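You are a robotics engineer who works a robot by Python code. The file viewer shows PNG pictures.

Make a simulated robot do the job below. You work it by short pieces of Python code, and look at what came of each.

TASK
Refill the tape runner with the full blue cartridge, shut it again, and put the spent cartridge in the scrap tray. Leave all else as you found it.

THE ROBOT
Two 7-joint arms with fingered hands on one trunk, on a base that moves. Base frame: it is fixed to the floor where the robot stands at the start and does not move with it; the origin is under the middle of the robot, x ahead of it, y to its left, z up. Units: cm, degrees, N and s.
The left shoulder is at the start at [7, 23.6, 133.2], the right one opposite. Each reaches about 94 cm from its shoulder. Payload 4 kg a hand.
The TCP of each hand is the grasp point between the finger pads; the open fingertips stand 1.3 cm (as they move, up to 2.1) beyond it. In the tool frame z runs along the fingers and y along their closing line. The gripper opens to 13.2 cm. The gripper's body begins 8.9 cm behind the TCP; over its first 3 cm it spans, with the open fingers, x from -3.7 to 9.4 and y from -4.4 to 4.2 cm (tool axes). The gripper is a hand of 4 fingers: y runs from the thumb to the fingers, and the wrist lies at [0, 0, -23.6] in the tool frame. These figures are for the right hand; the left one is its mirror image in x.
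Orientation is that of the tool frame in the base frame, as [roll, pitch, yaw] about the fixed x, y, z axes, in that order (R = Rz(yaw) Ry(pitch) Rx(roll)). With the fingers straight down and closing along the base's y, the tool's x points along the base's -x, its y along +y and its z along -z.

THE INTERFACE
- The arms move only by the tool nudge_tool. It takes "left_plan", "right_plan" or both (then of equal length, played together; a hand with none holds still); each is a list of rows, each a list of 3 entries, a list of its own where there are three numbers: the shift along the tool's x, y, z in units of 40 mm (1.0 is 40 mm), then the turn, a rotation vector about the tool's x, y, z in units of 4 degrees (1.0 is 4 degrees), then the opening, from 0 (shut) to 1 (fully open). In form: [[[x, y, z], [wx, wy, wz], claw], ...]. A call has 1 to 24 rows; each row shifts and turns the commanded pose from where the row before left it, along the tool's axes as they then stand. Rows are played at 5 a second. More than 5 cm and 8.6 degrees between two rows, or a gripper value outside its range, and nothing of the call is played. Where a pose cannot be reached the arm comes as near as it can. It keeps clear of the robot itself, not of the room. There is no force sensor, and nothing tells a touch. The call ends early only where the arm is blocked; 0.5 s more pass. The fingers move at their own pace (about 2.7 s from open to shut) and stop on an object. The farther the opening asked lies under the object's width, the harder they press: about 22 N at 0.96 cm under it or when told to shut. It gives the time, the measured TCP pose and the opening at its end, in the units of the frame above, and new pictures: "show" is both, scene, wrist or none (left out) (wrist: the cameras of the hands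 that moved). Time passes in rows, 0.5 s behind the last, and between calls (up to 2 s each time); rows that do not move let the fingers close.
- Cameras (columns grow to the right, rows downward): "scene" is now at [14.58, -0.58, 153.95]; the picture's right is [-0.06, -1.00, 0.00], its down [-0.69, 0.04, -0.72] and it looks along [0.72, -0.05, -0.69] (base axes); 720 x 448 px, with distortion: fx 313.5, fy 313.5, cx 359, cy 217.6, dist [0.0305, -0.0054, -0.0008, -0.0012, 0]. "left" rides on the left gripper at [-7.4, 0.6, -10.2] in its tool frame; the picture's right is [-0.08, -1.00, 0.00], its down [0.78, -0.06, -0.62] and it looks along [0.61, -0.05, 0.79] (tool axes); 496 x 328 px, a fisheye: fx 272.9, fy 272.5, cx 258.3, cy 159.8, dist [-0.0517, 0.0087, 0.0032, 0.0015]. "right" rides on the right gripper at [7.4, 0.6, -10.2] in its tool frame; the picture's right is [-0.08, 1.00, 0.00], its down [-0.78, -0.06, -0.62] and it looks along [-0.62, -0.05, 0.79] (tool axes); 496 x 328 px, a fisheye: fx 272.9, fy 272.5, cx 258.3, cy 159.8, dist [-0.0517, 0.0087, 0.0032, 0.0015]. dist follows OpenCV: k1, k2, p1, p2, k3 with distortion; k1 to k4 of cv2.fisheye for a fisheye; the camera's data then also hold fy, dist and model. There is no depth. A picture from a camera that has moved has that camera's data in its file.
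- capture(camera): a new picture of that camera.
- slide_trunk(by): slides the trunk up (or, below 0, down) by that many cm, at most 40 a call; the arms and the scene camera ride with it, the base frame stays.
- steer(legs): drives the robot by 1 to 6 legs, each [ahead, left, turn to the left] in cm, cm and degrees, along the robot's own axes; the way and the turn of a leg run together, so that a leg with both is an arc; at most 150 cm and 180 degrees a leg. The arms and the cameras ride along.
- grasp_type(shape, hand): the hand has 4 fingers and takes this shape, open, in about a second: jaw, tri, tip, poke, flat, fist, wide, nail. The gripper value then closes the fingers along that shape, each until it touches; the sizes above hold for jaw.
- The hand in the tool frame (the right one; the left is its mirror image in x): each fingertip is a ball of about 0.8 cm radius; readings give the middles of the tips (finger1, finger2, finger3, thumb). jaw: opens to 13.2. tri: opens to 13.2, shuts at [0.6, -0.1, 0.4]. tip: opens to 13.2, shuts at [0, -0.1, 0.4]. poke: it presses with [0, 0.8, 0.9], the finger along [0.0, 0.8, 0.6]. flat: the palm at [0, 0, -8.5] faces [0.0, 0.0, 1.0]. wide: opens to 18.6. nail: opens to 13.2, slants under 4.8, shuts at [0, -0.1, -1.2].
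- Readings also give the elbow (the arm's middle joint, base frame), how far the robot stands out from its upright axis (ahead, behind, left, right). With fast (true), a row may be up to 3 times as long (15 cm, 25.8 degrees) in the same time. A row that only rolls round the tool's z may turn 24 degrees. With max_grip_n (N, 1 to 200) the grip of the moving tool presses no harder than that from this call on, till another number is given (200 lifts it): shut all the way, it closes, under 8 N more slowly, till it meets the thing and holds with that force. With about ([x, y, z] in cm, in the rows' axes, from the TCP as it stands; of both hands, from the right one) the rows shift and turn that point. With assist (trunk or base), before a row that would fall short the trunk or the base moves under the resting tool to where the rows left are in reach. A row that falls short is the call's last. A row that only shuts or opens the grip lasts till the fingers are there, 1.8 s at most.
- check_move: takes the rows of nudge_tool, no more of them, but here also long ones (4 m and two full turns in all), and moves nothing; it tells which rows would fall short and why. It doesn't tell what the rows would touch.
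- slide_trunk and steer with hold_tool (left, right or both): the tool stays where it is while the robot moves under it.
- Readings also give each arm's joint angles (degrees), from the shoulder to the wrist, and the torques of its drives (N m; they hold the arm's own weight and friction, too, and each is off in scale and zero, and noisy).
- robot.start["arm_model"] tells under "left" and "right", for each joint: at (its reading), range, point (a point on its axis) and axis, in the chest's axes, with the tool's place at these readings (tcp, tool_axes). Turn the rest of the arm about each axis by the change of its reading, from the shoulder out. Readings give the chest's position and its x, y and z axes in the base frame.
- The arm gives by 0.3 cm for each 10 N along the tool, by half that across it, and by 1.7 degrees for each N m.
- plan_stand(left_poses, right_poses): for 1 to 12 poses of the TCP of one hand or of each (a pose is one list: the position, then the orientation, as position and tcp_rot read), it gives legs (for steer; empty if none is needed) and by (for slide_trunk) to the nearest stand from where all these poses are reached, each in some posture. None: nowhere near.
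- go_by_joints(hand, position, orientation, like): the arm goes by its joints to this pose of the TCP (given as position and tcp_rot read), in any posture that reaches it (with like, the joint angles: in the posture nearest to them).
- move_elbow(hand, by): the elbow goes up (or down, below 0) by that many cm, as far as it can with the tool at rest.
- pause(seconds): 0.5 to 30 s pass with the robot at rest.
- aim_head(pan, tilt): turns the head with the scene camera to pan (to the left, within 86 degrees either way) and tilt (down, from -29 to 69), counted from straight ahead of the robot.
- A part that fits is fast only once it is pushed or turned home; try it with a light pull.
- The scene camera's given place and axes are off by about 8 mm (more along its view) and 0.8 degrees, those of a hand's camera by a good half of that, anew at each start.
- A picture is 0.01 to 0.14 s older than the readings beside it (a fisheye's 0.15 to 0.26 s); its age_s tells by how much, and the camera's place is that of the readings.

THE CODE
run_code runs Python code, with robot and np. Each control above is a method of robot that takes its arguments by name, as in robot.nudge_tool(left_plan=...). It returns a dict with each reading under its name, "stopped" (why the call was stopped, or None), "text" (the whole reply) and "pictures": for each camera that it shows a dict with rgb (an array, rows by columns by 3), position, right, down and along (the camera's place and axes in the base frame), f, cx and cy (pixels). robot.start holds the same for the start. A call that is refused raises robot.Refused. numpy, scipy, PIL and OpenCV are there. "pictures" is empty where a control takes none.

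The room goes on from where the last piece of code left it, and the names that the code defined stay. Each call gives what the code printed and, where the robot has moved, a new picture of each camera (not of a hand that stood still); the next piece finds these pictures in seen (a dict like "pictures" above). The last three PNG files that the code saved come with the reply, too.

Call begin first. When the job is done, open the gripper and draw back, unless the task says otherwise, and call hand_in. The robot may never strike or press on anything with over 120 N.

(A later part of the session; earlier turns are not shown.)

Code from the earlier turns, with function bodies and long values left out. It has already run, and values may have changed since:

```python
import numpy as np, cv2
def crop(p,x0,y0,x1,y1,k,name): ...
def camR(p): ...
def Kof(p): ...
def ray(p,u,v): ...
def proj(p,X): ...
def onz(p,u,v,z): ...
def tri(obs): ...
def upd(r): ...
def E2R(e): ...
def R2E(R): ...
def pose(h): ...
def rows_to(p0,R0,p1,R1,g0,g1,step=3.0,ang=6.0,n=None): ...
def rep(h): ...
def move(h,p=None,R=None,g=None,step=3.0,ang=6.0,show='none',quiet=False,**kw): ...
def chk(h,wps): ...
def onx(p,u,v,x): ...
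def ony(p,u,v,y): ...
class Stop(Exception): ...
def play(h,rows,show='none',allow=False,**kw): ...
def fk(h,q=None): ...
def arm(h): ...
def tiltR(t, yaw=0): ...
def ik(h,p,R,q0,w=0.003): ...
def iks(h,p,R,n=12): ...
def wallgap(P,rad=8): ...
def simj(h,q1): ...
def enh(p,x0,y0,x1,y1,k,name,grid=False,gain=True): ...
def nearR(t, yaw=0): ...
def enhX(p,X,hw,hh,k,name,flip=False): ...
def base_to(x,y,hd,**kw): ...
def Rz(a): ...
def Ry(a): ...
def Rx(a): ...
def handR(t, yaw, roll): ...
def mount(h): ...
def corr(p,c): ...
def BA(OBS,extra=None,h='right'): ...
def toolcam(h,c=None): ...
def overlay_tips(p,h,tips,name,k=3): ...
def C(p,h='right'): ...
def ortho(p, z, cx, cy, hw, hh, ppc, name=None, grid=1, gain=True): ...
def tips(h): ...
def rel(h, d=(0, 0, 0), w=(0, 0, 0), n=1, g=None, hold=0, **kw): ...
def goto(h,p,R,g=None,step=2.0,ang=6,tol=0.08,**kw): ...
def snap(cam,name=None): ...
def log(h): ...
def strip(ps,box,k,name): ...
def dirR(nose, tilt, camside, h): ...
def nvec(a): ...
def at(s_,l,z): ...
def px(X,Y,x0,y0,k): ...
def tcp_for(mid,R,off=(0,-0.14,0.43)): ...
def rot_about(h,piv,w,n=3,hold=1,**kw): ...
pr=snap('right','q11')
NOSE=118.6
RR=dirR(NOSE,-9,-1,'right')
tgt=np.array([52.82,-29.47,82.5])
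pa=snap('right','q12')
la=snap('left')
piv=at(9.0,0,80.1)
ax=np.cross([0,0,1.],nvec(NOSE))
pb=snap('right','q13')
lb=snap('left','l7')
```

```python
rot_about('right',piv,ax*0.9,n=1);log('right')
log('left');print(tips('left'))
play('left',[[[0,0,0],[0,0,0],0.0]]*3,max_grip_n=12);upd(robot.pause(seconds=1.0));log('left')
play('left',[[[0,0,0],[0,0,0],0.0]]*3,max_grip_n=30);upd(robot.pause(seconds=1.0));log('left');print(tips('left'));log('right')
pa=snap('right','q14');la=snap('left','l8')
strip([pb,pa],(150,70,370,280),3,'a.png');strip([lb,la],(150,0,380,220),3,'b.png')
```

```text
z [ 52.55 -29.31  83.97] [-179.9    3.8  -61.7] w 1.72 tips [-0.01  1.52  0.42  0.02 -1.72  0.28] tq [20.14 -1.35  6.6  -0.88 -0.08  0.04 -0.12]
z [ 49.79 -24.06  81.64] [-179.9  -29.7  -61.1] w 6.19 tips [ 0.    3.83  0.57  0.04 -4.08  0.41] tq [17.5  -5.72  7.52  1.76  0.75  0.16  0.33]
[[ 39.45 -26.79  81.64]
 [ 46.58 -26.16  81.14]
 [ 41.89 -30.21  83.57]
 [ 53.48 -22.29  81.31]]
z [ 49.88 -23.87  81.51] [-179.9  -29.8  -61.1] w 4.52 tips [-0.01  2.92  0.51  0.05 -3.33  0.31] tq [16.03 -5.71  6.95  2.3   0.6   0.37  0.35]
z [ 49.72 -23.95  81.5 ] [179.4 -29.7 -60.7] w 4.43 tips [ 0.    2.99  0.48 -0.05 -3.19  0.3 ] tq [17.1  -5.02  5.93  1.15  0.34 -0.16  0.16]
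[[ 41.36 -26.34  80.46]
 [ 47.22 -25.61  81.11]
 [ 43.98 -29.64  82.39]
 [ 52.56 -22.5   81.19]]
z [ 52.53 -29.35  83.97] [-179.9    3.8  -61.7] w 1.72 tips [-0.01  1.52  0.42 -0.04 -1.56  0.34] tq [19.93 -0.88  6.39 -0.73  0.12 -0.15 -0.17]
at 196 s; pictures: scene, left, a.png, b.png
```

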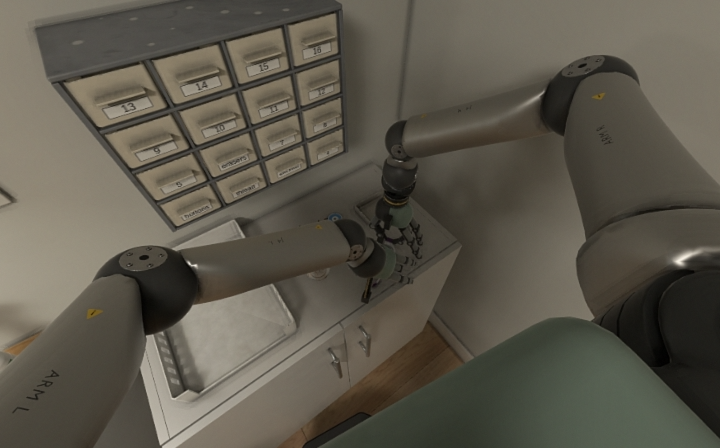

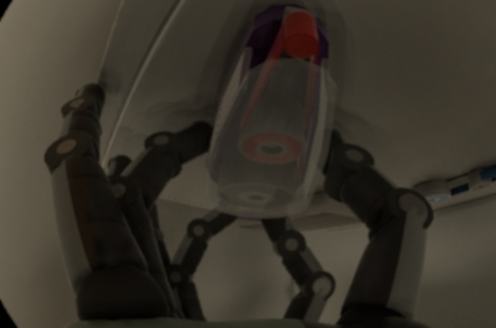

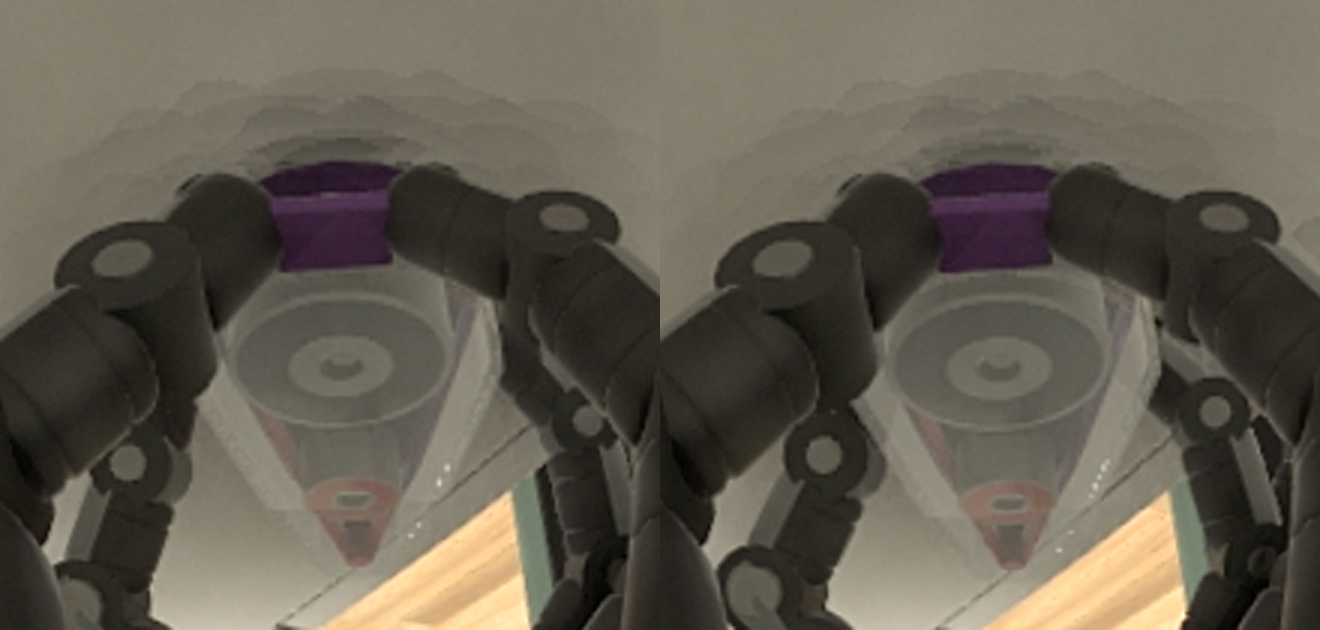

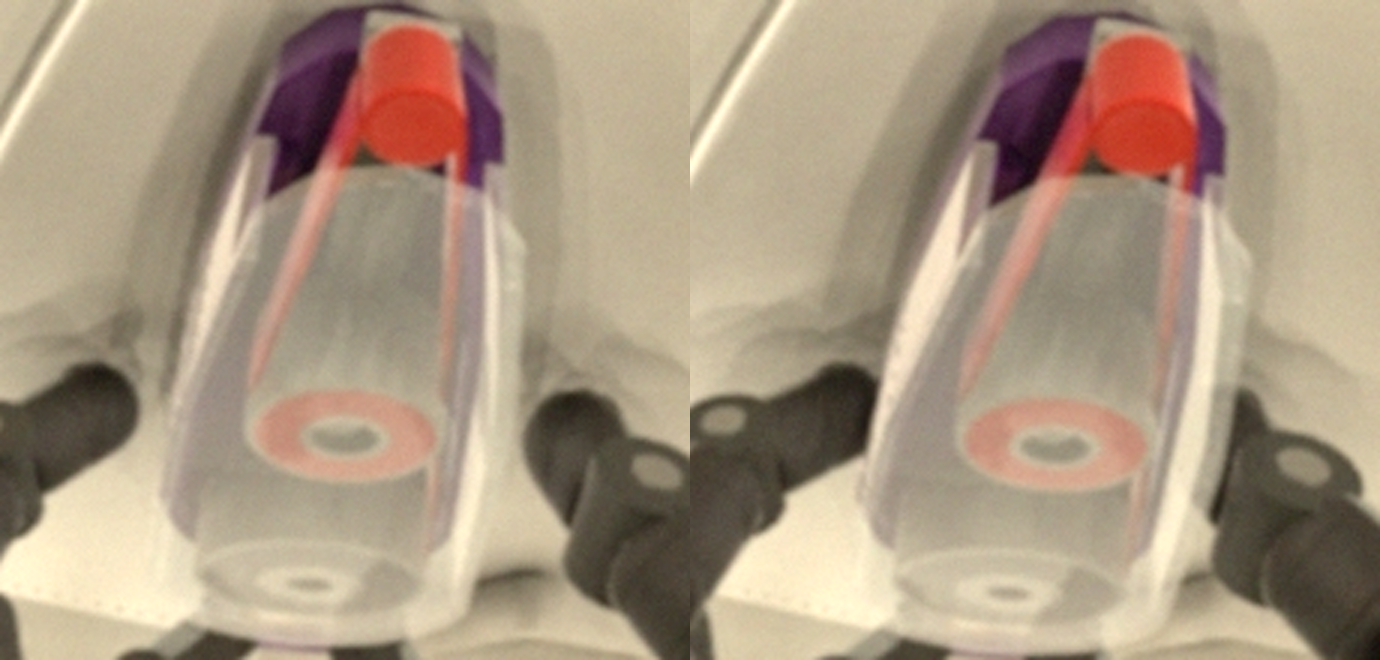

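```python
play('right',[[[0,0,0],[0,0,0],0.0]]*3,max_grip_n=20);upd(robot.pause(seconds=1.0));log('right')
ps=[snap('right')];pls=[snap('left')]
for i in range(3):
    rel('left',[0,0,-0.12]);rel('right',[0,0,0.22],hold=1);log('right');log('left');ps.append(snap('right'));pls.append(snap('left'))
strip(ps,(200,100,330,280),2.8,'a.png');strip(pls,(190,0,350,240),2.3,'b.png')
```

```text
z [ 52.54 -29.34  83.97] [-179.9    3.8  -61.7] w 1.59 tips [ 0.05  1.41  0.4   0.   -1.51  0.3 ] tq [20.03 -0.65  6.26 -0.78  0.08 -0.19 -0.18]
z [ 52.49 -29.3   84.28] [180.    3.8 -61.7] w 1.59 tips [ 0.05  1.41  0.4   0.   -1.51  0.3 ] tq [20.79 -1.34  6.8  -1.14  0.1  -0.11 -0.15]
z [ 49.75 -23.97  81.5 ] [179.4 -29.8 -60.7] w 4.43 tips [ 0.    2.99  0.48 -0.05 -3.19  0.3 ] tq [16.92 -3.97  5.8   1.28  0.28 -0.05  0.15]
z [ 52.54 -29.28  84.45] [-179.9    3.8  -61.7] w 1.58 tips [ 0.05  1.41  0.4   0.   -1.51  0.3 ] tq [20.29 -0.47  6.48 -0.52  0.01 -0.01 -0.18]
z [ 49.74 -23.96  81.49] [179.4 -29.8 -60.6] w 4.43 tips [ 0.    2.99  0.48 -0.05 -3.19  0.3 ] tq [15.21 -4.54  4.91  1.   -0.08  0.09  0.15]
z [ 52.59 -29.11  84.77] [-179.9    3.8  -61.7] w 1.58 tips [ 0.05  1.41  0.4   0.   -1.51  0.3 ] tq [19.32 -1.34  6.33 -0.95  0.07  0.03 -0.22]
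z [ 49.67 -23.92  81.46] [179.5 -29.8 -60.7] w 4.43 tips [ 0.    2.99  0.48 -0.05 -3.19  0.3 ] tq [14.53 -3.87  3.66  0.85 -0.34  0.11  0.24]
at 201 s; pictures: scene, right, a.png, b.png
```

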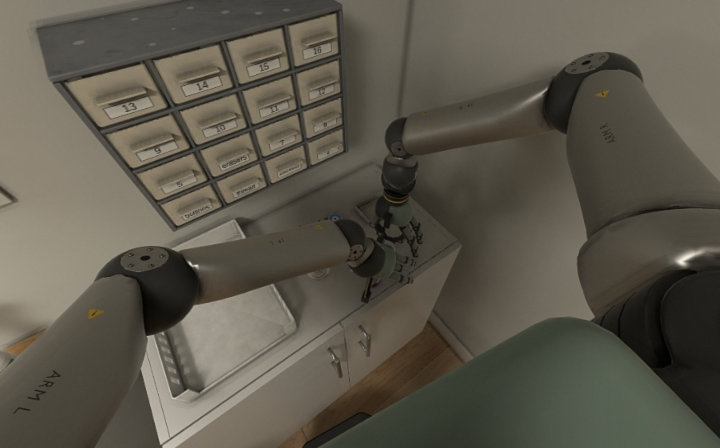

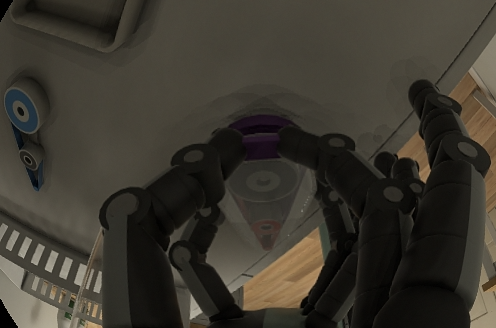

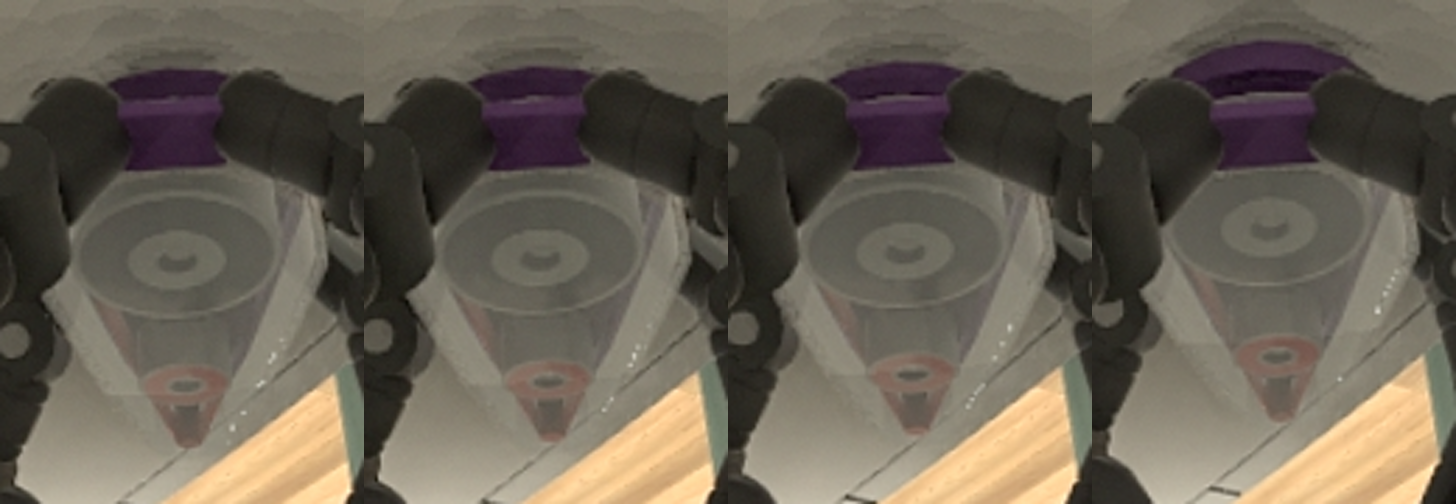

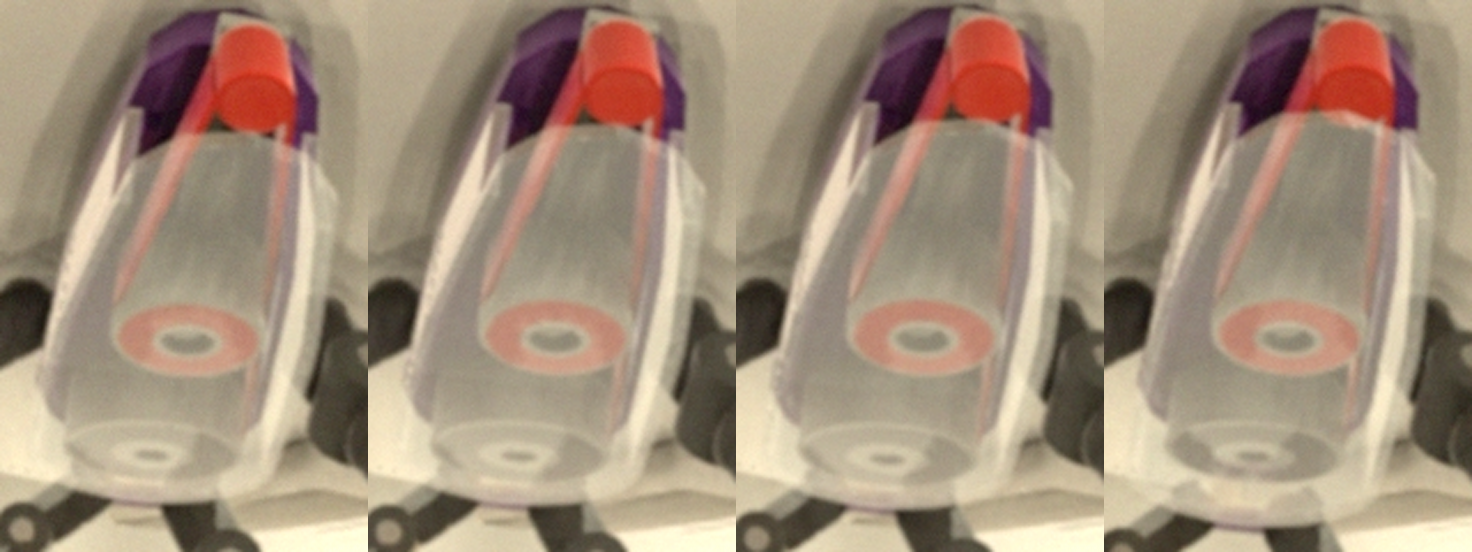

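```python
rel('left',[0,0,0.25]);log('left')
ps=[snap('right')];pls=[snap('left')]
for i in range(2):
    rel('right',np.array([0,0,0.5])+0.08*nvec(NOSE),n=2,hold=1);log('right');log('left');ps.append(snap('right'));pls.append(snap('left'))
strip(ps,(190,90,340,280),3.2,'a.png');strip(pls,(180,0,360,270),2.7,'b.png')
```

```text
z [ 49.66 -23.92  81.48] [179.3 -29.7 -60.8] w 4.43 tips [ 0.    2.99  0.48 -0.05 -3.19  0.3 ] tq [16.26 -4.21  5.38  1.32  0.11 -0.13  0.21]
z [ 52.54 -29.21  85.25] [-179.9    3.8  -61.7] w 1.58 tips [ 0.05  1.41  0.4   0.   -1.51  0.3 ] tq [19.91 -0.58  6.54 -0.73 -0.12  0.03 -0.18]
z [ 49.64 -23.92  81.48] [179.2 -29.7 -60.7] w 4.43 tips [ 0.    2.99  0.48 -0.05 -3.19  0.3 ] tq [15.88 -4.3   5.21  0.89  0.05 -0.04  0.18]
z [ 52.38 -29.14  85.63] [-179.9    3.8  -61.7] w 1.58 tips [ 0.05  1.41  0.4   0.   -1.51  0.3 ] tq [20.58 -0.52  6.7  -1.08  0.05 -0.14 -0.18]
z [ 49.65 -23.92  81.49] [179.2 -29.7 -60.7] w 4.43 tips [ 0.    2.99  0.48 -0.05 -3.19  0.3 ] tq [16.11 -4.65  5.28  1.   -0.05  0.04  0.12]
at 203 s; pictures: scene, right, a.png, b.png
```

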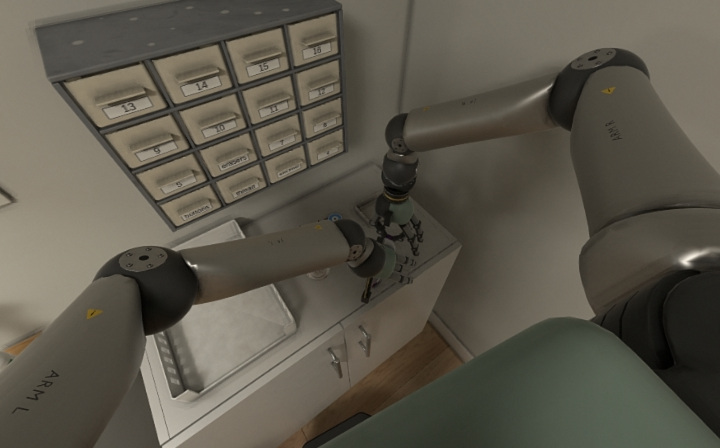

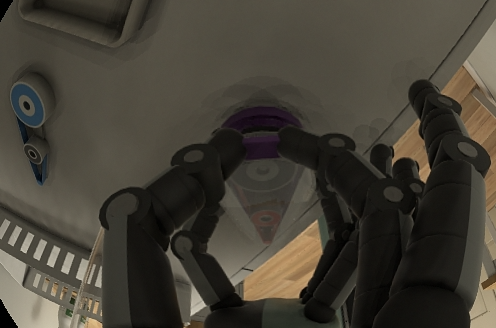

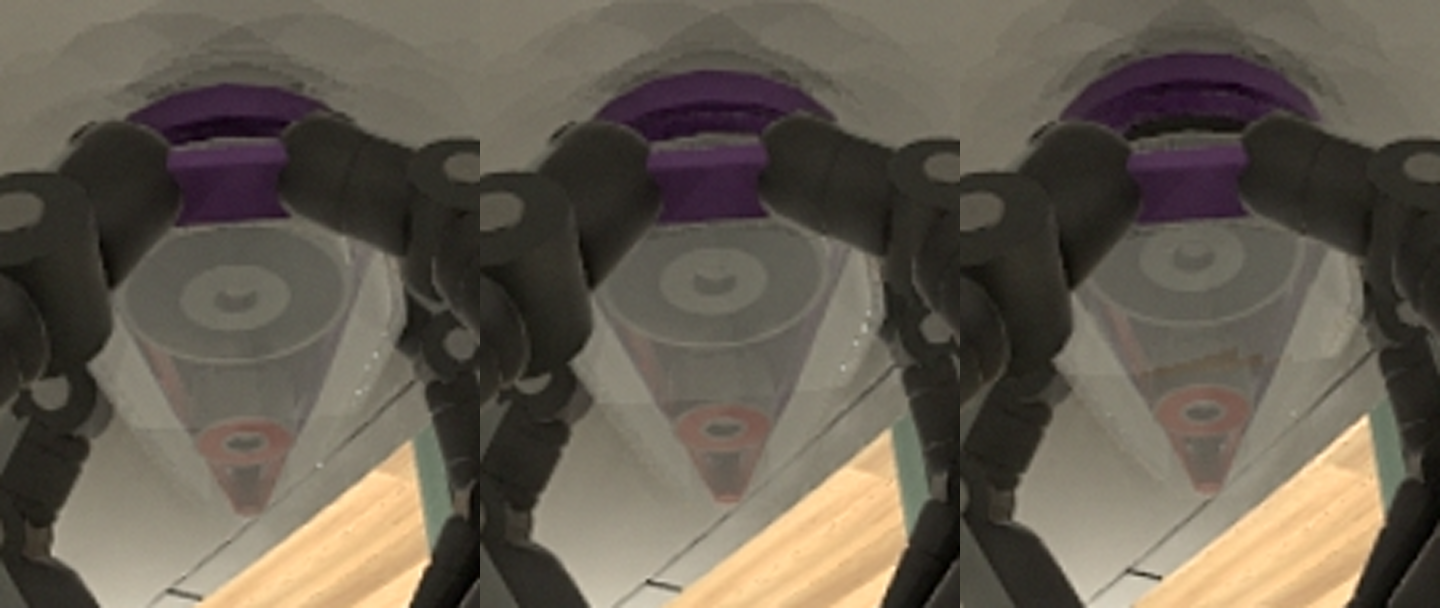

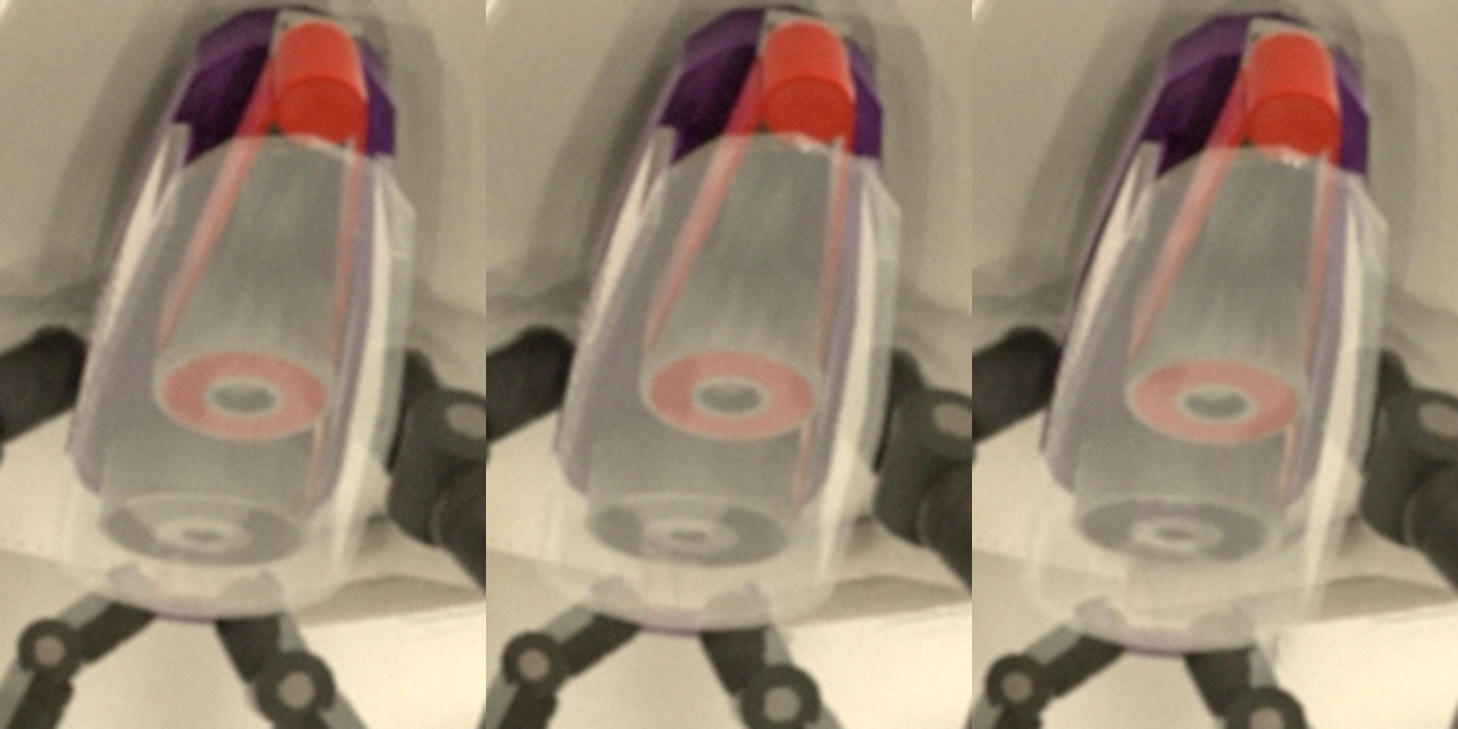

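```python
ps=[snap('right')];pls=[snap('left')]
for i in range(2):
    rel('right',np.array([0,0,0.8]),n=2,hold=1);log('right');log('left');ps.append(snap('right'));pls.append(snap('left'))
strip(ps,(190,70,340,280),3.2,'a.png');strip(pls,(180,0,360,300),2.7,'b.png')
```

```text
z [ 52.4  -29.13  86.52] [-179.9    3.8  -61.7] w 1.58 tips [ 0.05  1.41  0.4   0.   -1.51  0.3 ] tq [20.05 -1.31  6.62 -1.6   0.14 -0.45 -0.23]
z [ 49.65 -23.93  81.49] [179.2 -29.7 -60.7] w 4.41 tips [ 0.    2.99  0.48 -0.05 -3.19  0.3 ] tq [16.22 -4.56  4.72  1.   -0.2  -0.05  0.14]
z [ 52.35 -29.05  87.3 ] [-179.9    3.8  -61.7] w 1.58 tips [ 0.05  1.41  0.4   0.   -1.51  0.3 ] tq [21.82 -0.68  7.28 -1.31 -0.13 -0.62 -0.13]
z [ 49.66 -23.96  81.49] [179.2 -29.7 -60.7] w 4.41 tips [ 0.    2.99  0.48 -0.05 -3.19  0.3 ] tq [16.33 -4.18  4.95  1.04 -0.22  0.09  0.11]
at 205 s; pictures: scene, right, a.png, b.png
```

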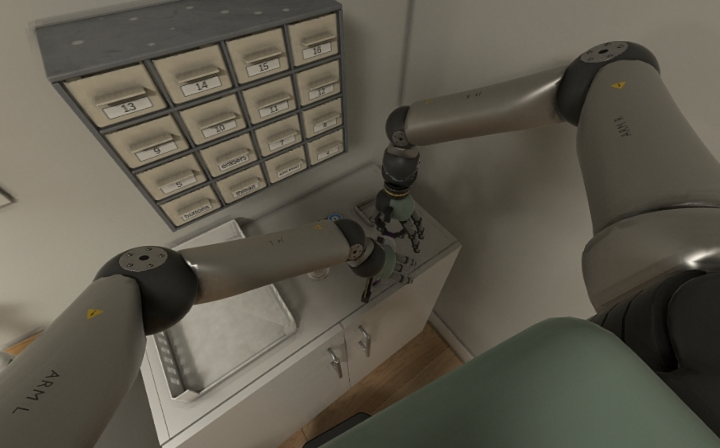

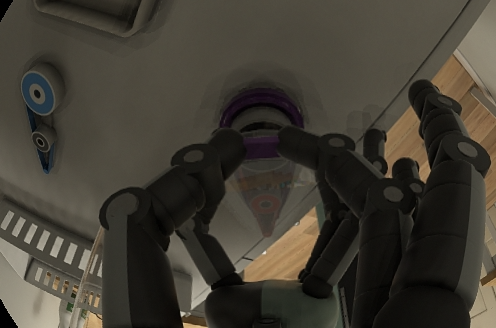

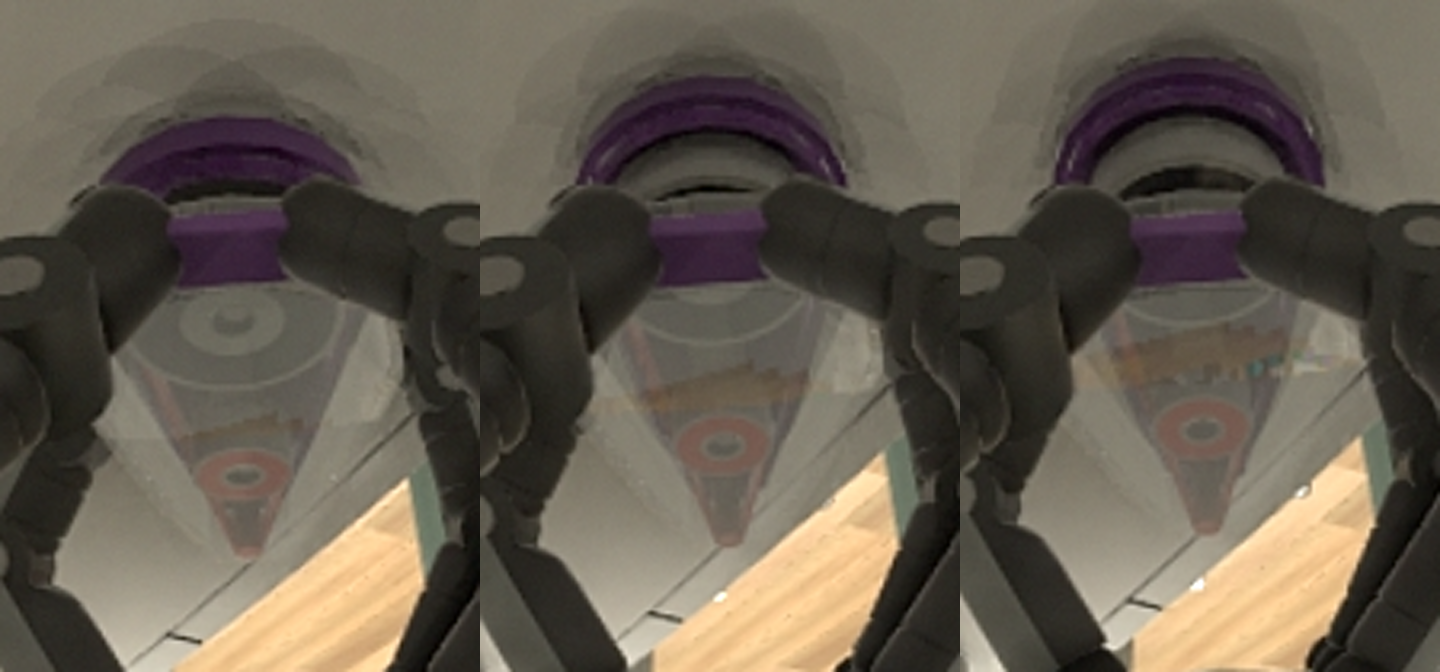

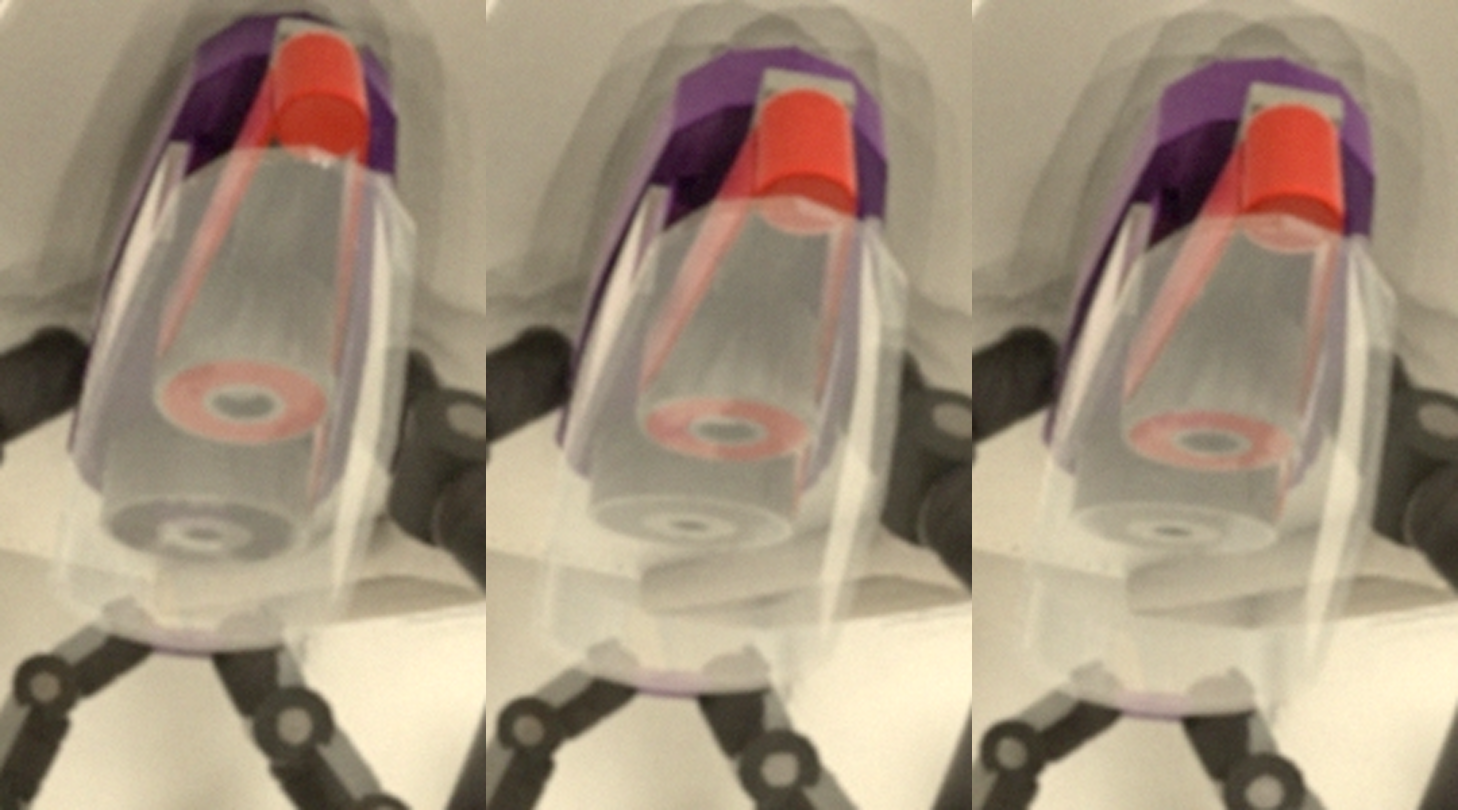

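```python
pin=tips('right')[[1,3]].mean(0);print(pin)
rot_about('right',pin,ax*3.5,n=3);log('right');log('left')
ps=[snap('right')];pls=[snap('left')]
play('left',[[[0,0,0],[0,0,0],0.36]]*2);rel('left',[0,0,0.12]);play('left',[[[0,0,0],[0,0,0],0.5]]*3);upd(robot.pause(seconds=0.5));log('left');log('right')
ps.append(snap('right'));pls.append(snap('left'))
strip(ps,(170,70,360,280),3.5,'a.png');strip(pls,(160,0,380,300),3,'b.png')
```

```text
[ 52.4  -29.03  86.95]
z [ 52.46 -29.01  87.36] [-179.9    0.6  -61.7] w 1.58 tips [ 0.05  1.41  0.4   0.   -1.51  0.3 ] tq [21.06 -1.46  7.05 -1.44 -0.09 -0.66 -0.12]
z [ 49.67 -23.96  81.49] [179.2 -29.7 -60.7] w 4.41 tips [ 0.    2.99  0.48 -0.05 -3.19  0.3 ] tq [15.44 -4.17  4.89  1.17 -0.18 -0.03  0.17]
z [ 49.93 -23.95  81.38] [179.9 -29.9 -61.1] w 6.63 tips [ 0.    4.05  0.47 -0.02 -4.35  0.3 ] tq [17.01 -6.62  6.91  2.2   0.77  0.11  0.23]
z [ 52.49 -29.05  87.32] [-179.9    0.6  -61.7] w 1.58 tips [ 0.05  1.41  0.4   0.   -1.51  0.3 ] tq [19.32 -1.39  6.42 -0.53 -0.02 -0.14 -0.16]
at 209 s; pictures: scene, right, left, a.png, b.png
```

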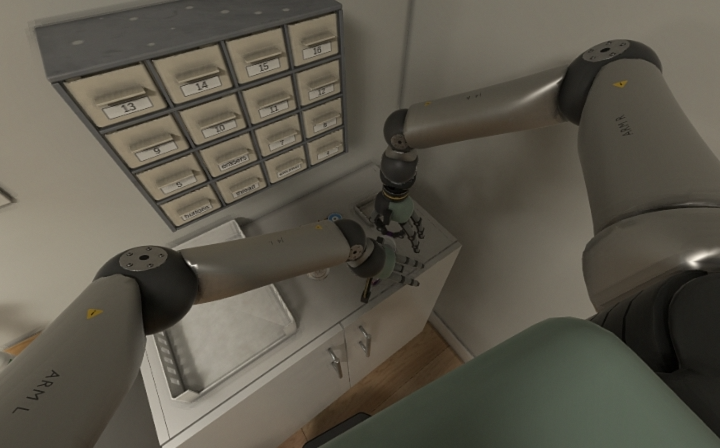

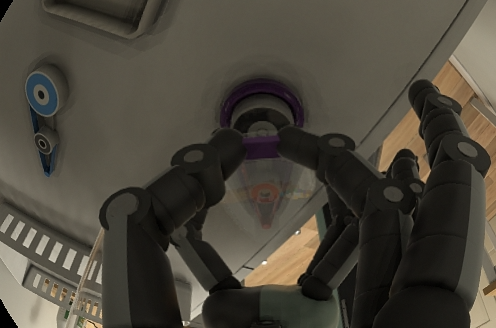

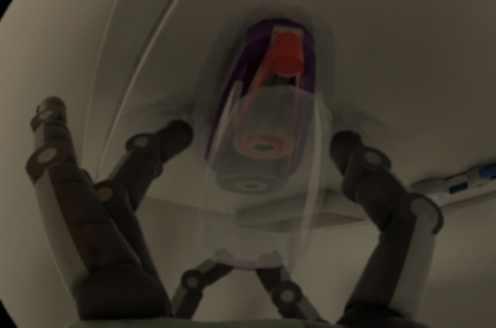

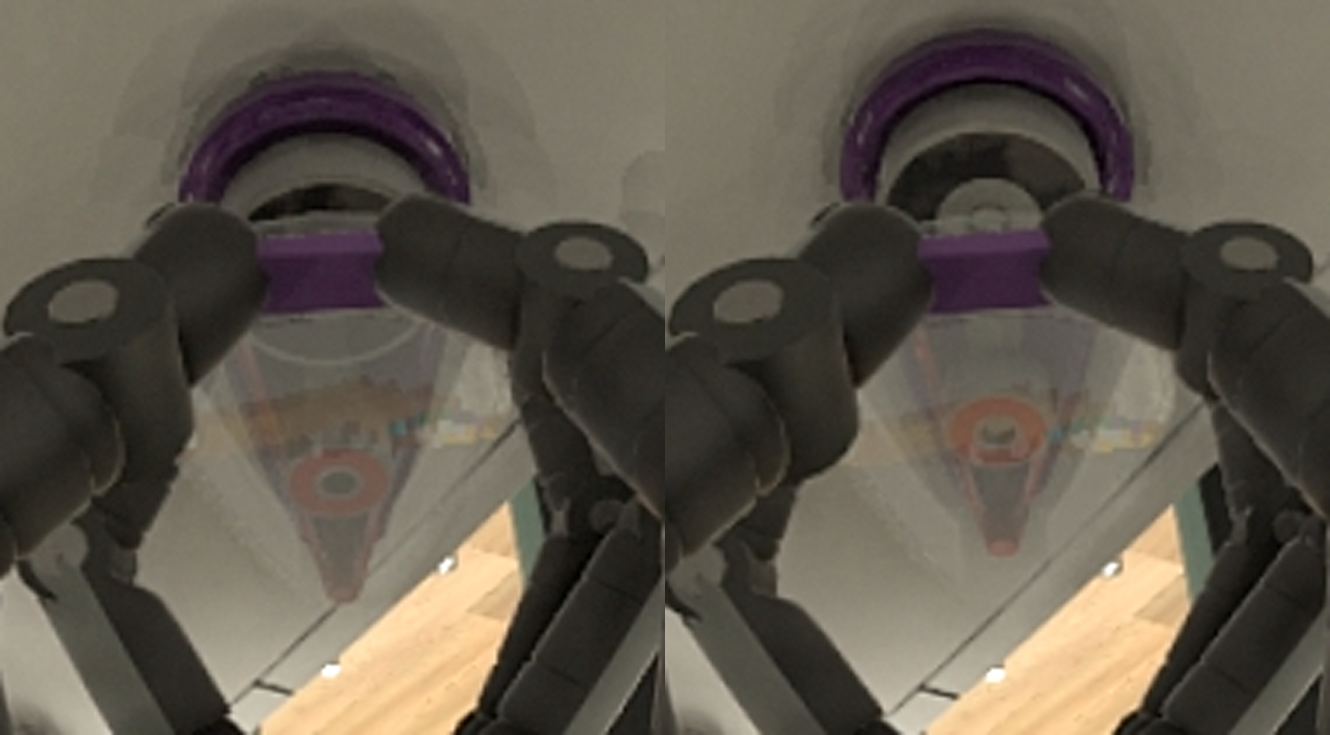

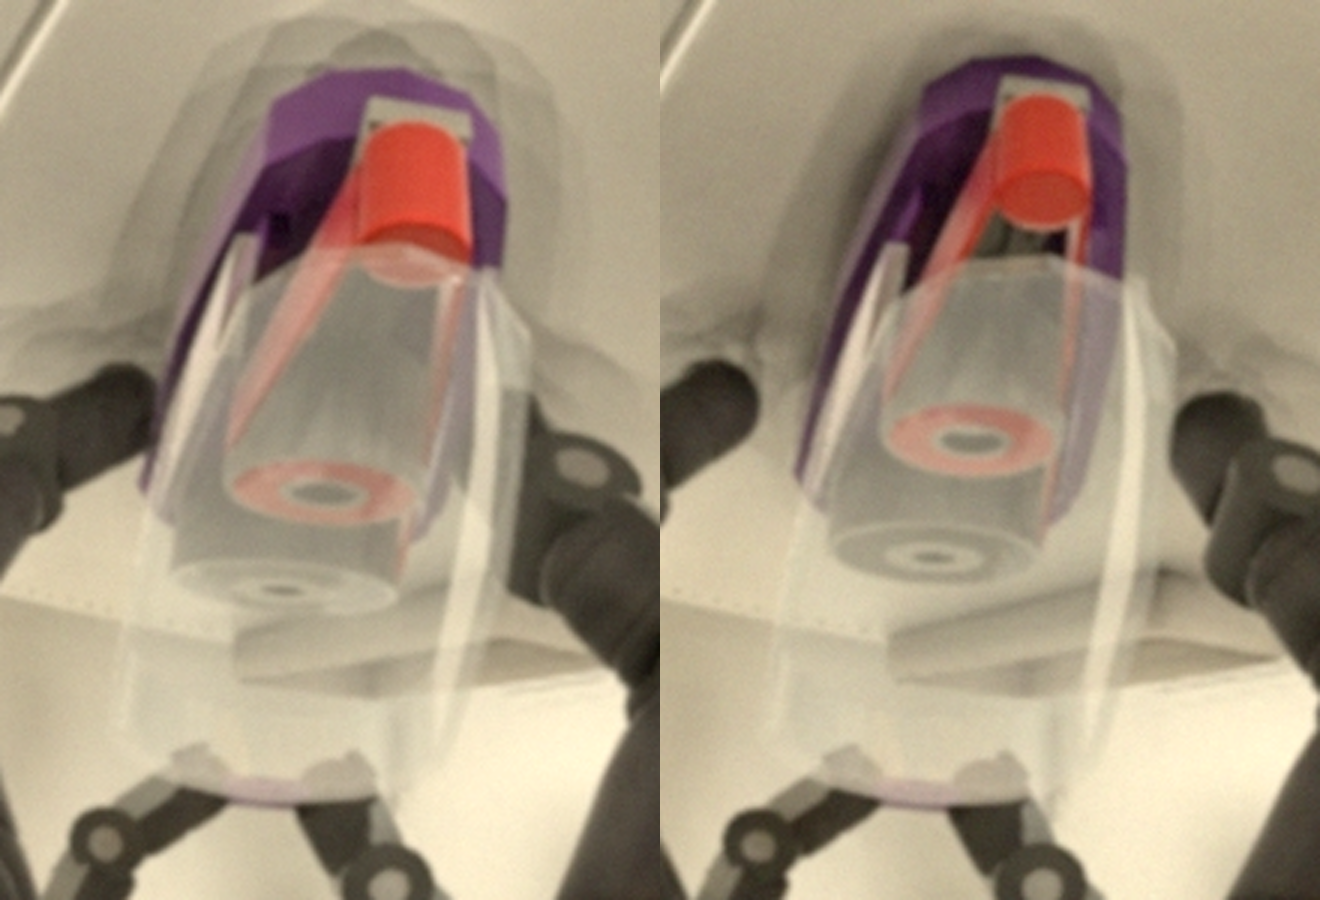

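```python
play('left',[[[0,0,0],[0,0,0],0.58]]*2)
rel('left',np.array([0,0,2.0])+2.0*nvec(NOSE),n=3,hold=0)
rel('left',np.array([0,0,4.0])+5.0*nvec(NOSE),n=4,hold=2);log('left');arm('left')
ps=[snap('right')];pls=[snap('left')]
rel('right',np.array([0,0,1.0]),n=2,hold=1);log('right');ps.append(snap('right'));pls.append(snap('left'))
rel('right',np.array([0,0,1.5]),n=2,hold=1);log('right');ps.append(snap('right'));pls.append(snap('left'))
strip(ps,(180,40,350,280),2.8,'a.png');strip(pls,(180,20,340,250),3,'b.png')
```

```text
z [ 46.44 -17.67  87.22] [180.  -29.9 -61.1] w 7.81 tips [-0.05  4.73  0.5  -0.04 -4.8   0.31] tq [17.11 -4.75  8.8   2.15  0.62  0.06  0.29]
left q [74.6, -6.4, -107.4, 91.0, -51.5, -37.4, 40.4] elbow [ 52.53  20.22 123.01] j5 [ 43.33  -5.19 114.95] j6 [ 40.38  -7.3  108.  ] wall gap 69.5
z [ 52.37 -29.02  88.28] [-179.8    0.6  -61.7] w 1.58 tips [ 0.05  1.41  0.4   0.   -1.51  0.3 ] tq [19.79 -1.35  6.72 -0.5  -0.07 -0.04 -0.24]
z [ 52.44 -29.15  89.81] [-179.8    0.6  -61.7] w 1.58 tips [ 0.05  1.41  0.4   0.   -1.51  0.3 ] tq [19.26 -2.4   7.05 -0.84 -0.01 -0.01 -0.21]
at 215 s; pictures: scene, right, left, a.png, b.png
```

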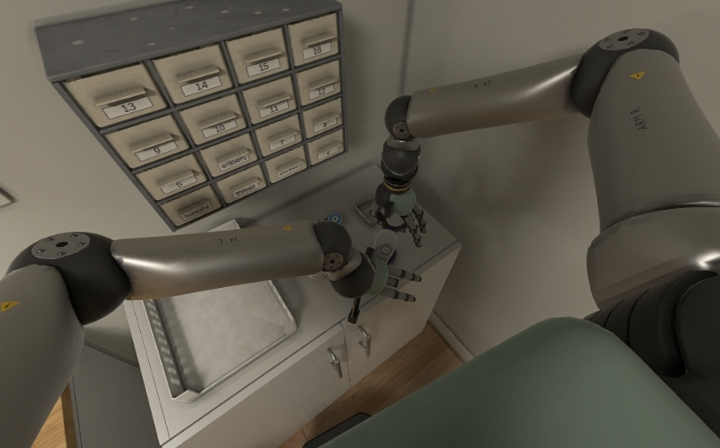

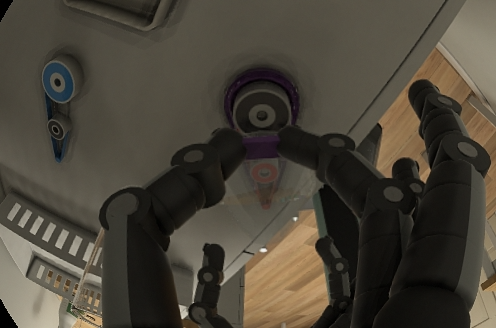

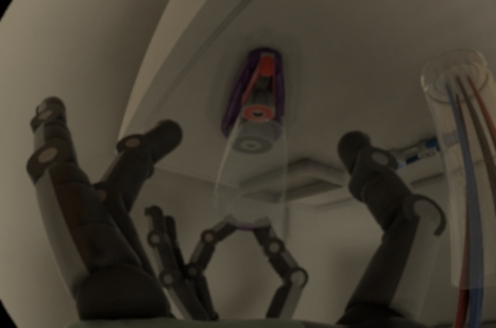

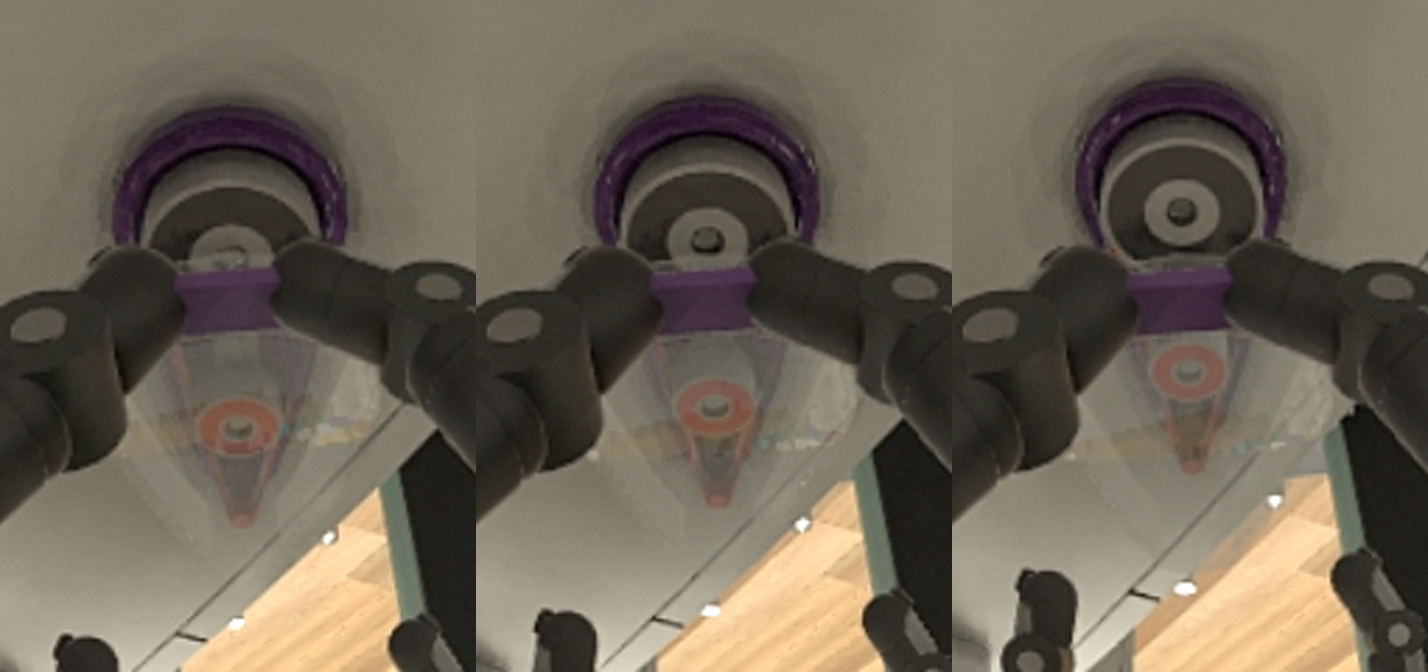

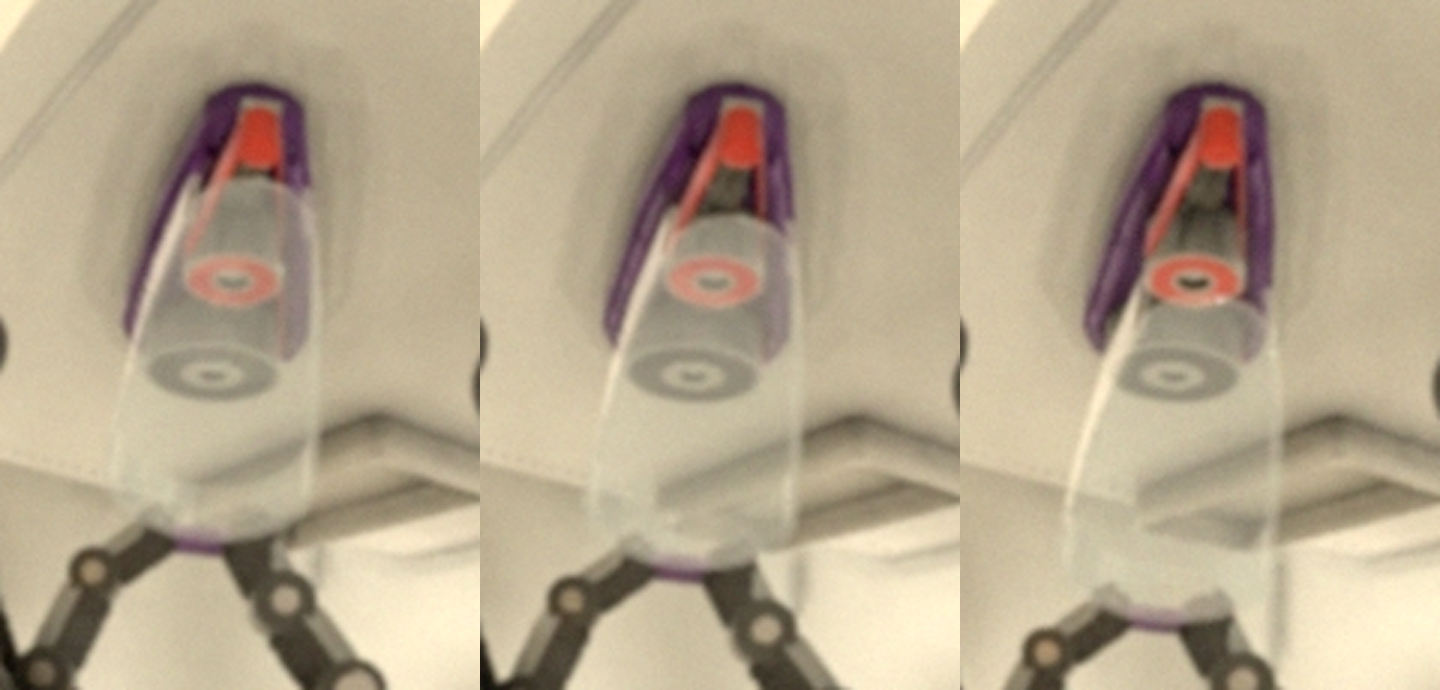

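```python
Rc=dirR(160,-15,-1,'right')
chk('right',[([55,-35,89.5],dirR(135,-10,-1,'right')),([56.3,-41.3,87],Rc),([56.3,-41.3,82],Rc)])
move('right',[55,-35,89.5],dirR(135,-10,-1,'right'),step=1.2,ang=4);arm('right')
goto('right',[56.3,-41.3,85.5],Rc,step=1.2,ang=4);arm('right');print(tips('right'))
pl=snap('left','l9');sc=snap('scene');pr=snap('right','c1')
enhX(pl,[51,-39,84],90,60,6,'a.png');enhX(sc,[51,-39,84],50,40,9,'b.png')
```

```text
every row is in reach
right fingertips at the last pose, as now bent (base frame): [[55.7, -49.3, 81.1], [55.7, -42.6, 81.7], [51.5, -47.8, 82.3], [56.7, -39.9, 81.7]]
right pos [ 54.98 -35.04  89.4 ] rot [-180.     9.6  -45. ] w 1.58 stop None t 216.9
right q [95.2, 41.6, -125.5, 73.0, -64.6, 21.1, -117.3] elbow [ 32.36 -37.99 133.55] j5 [ 57.32 -35.82 120.64] j6 [ 57.3  -37.64 112.99] wall gap 9.9
right pos [ 56.36 -41.3   85.42] rot [179.5  14.9 -19.8] w 1.55 stop None t 221.6
right q [85.4, 23.5, -142.6, 37.1, -63.6, 44.1, -154.9] elbow [ 39.06 -30.43 128.1 ] j5 [ 62.58 -38.18 114.63] j6 [ 61.66 -43.17 108.63] wall gap 17.9
[[ 55.81 -49.35  84.47]
 [ 55.83 -42.61  85.03]
 [ 51.46 -47.89  85.72]
 [ 56.79 -39.85  85.12]]
a.png origin 107 130 k 6
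b.png origin 370 181 k 9
at 222 s; pictures: scene, right, a.png, b.png
```

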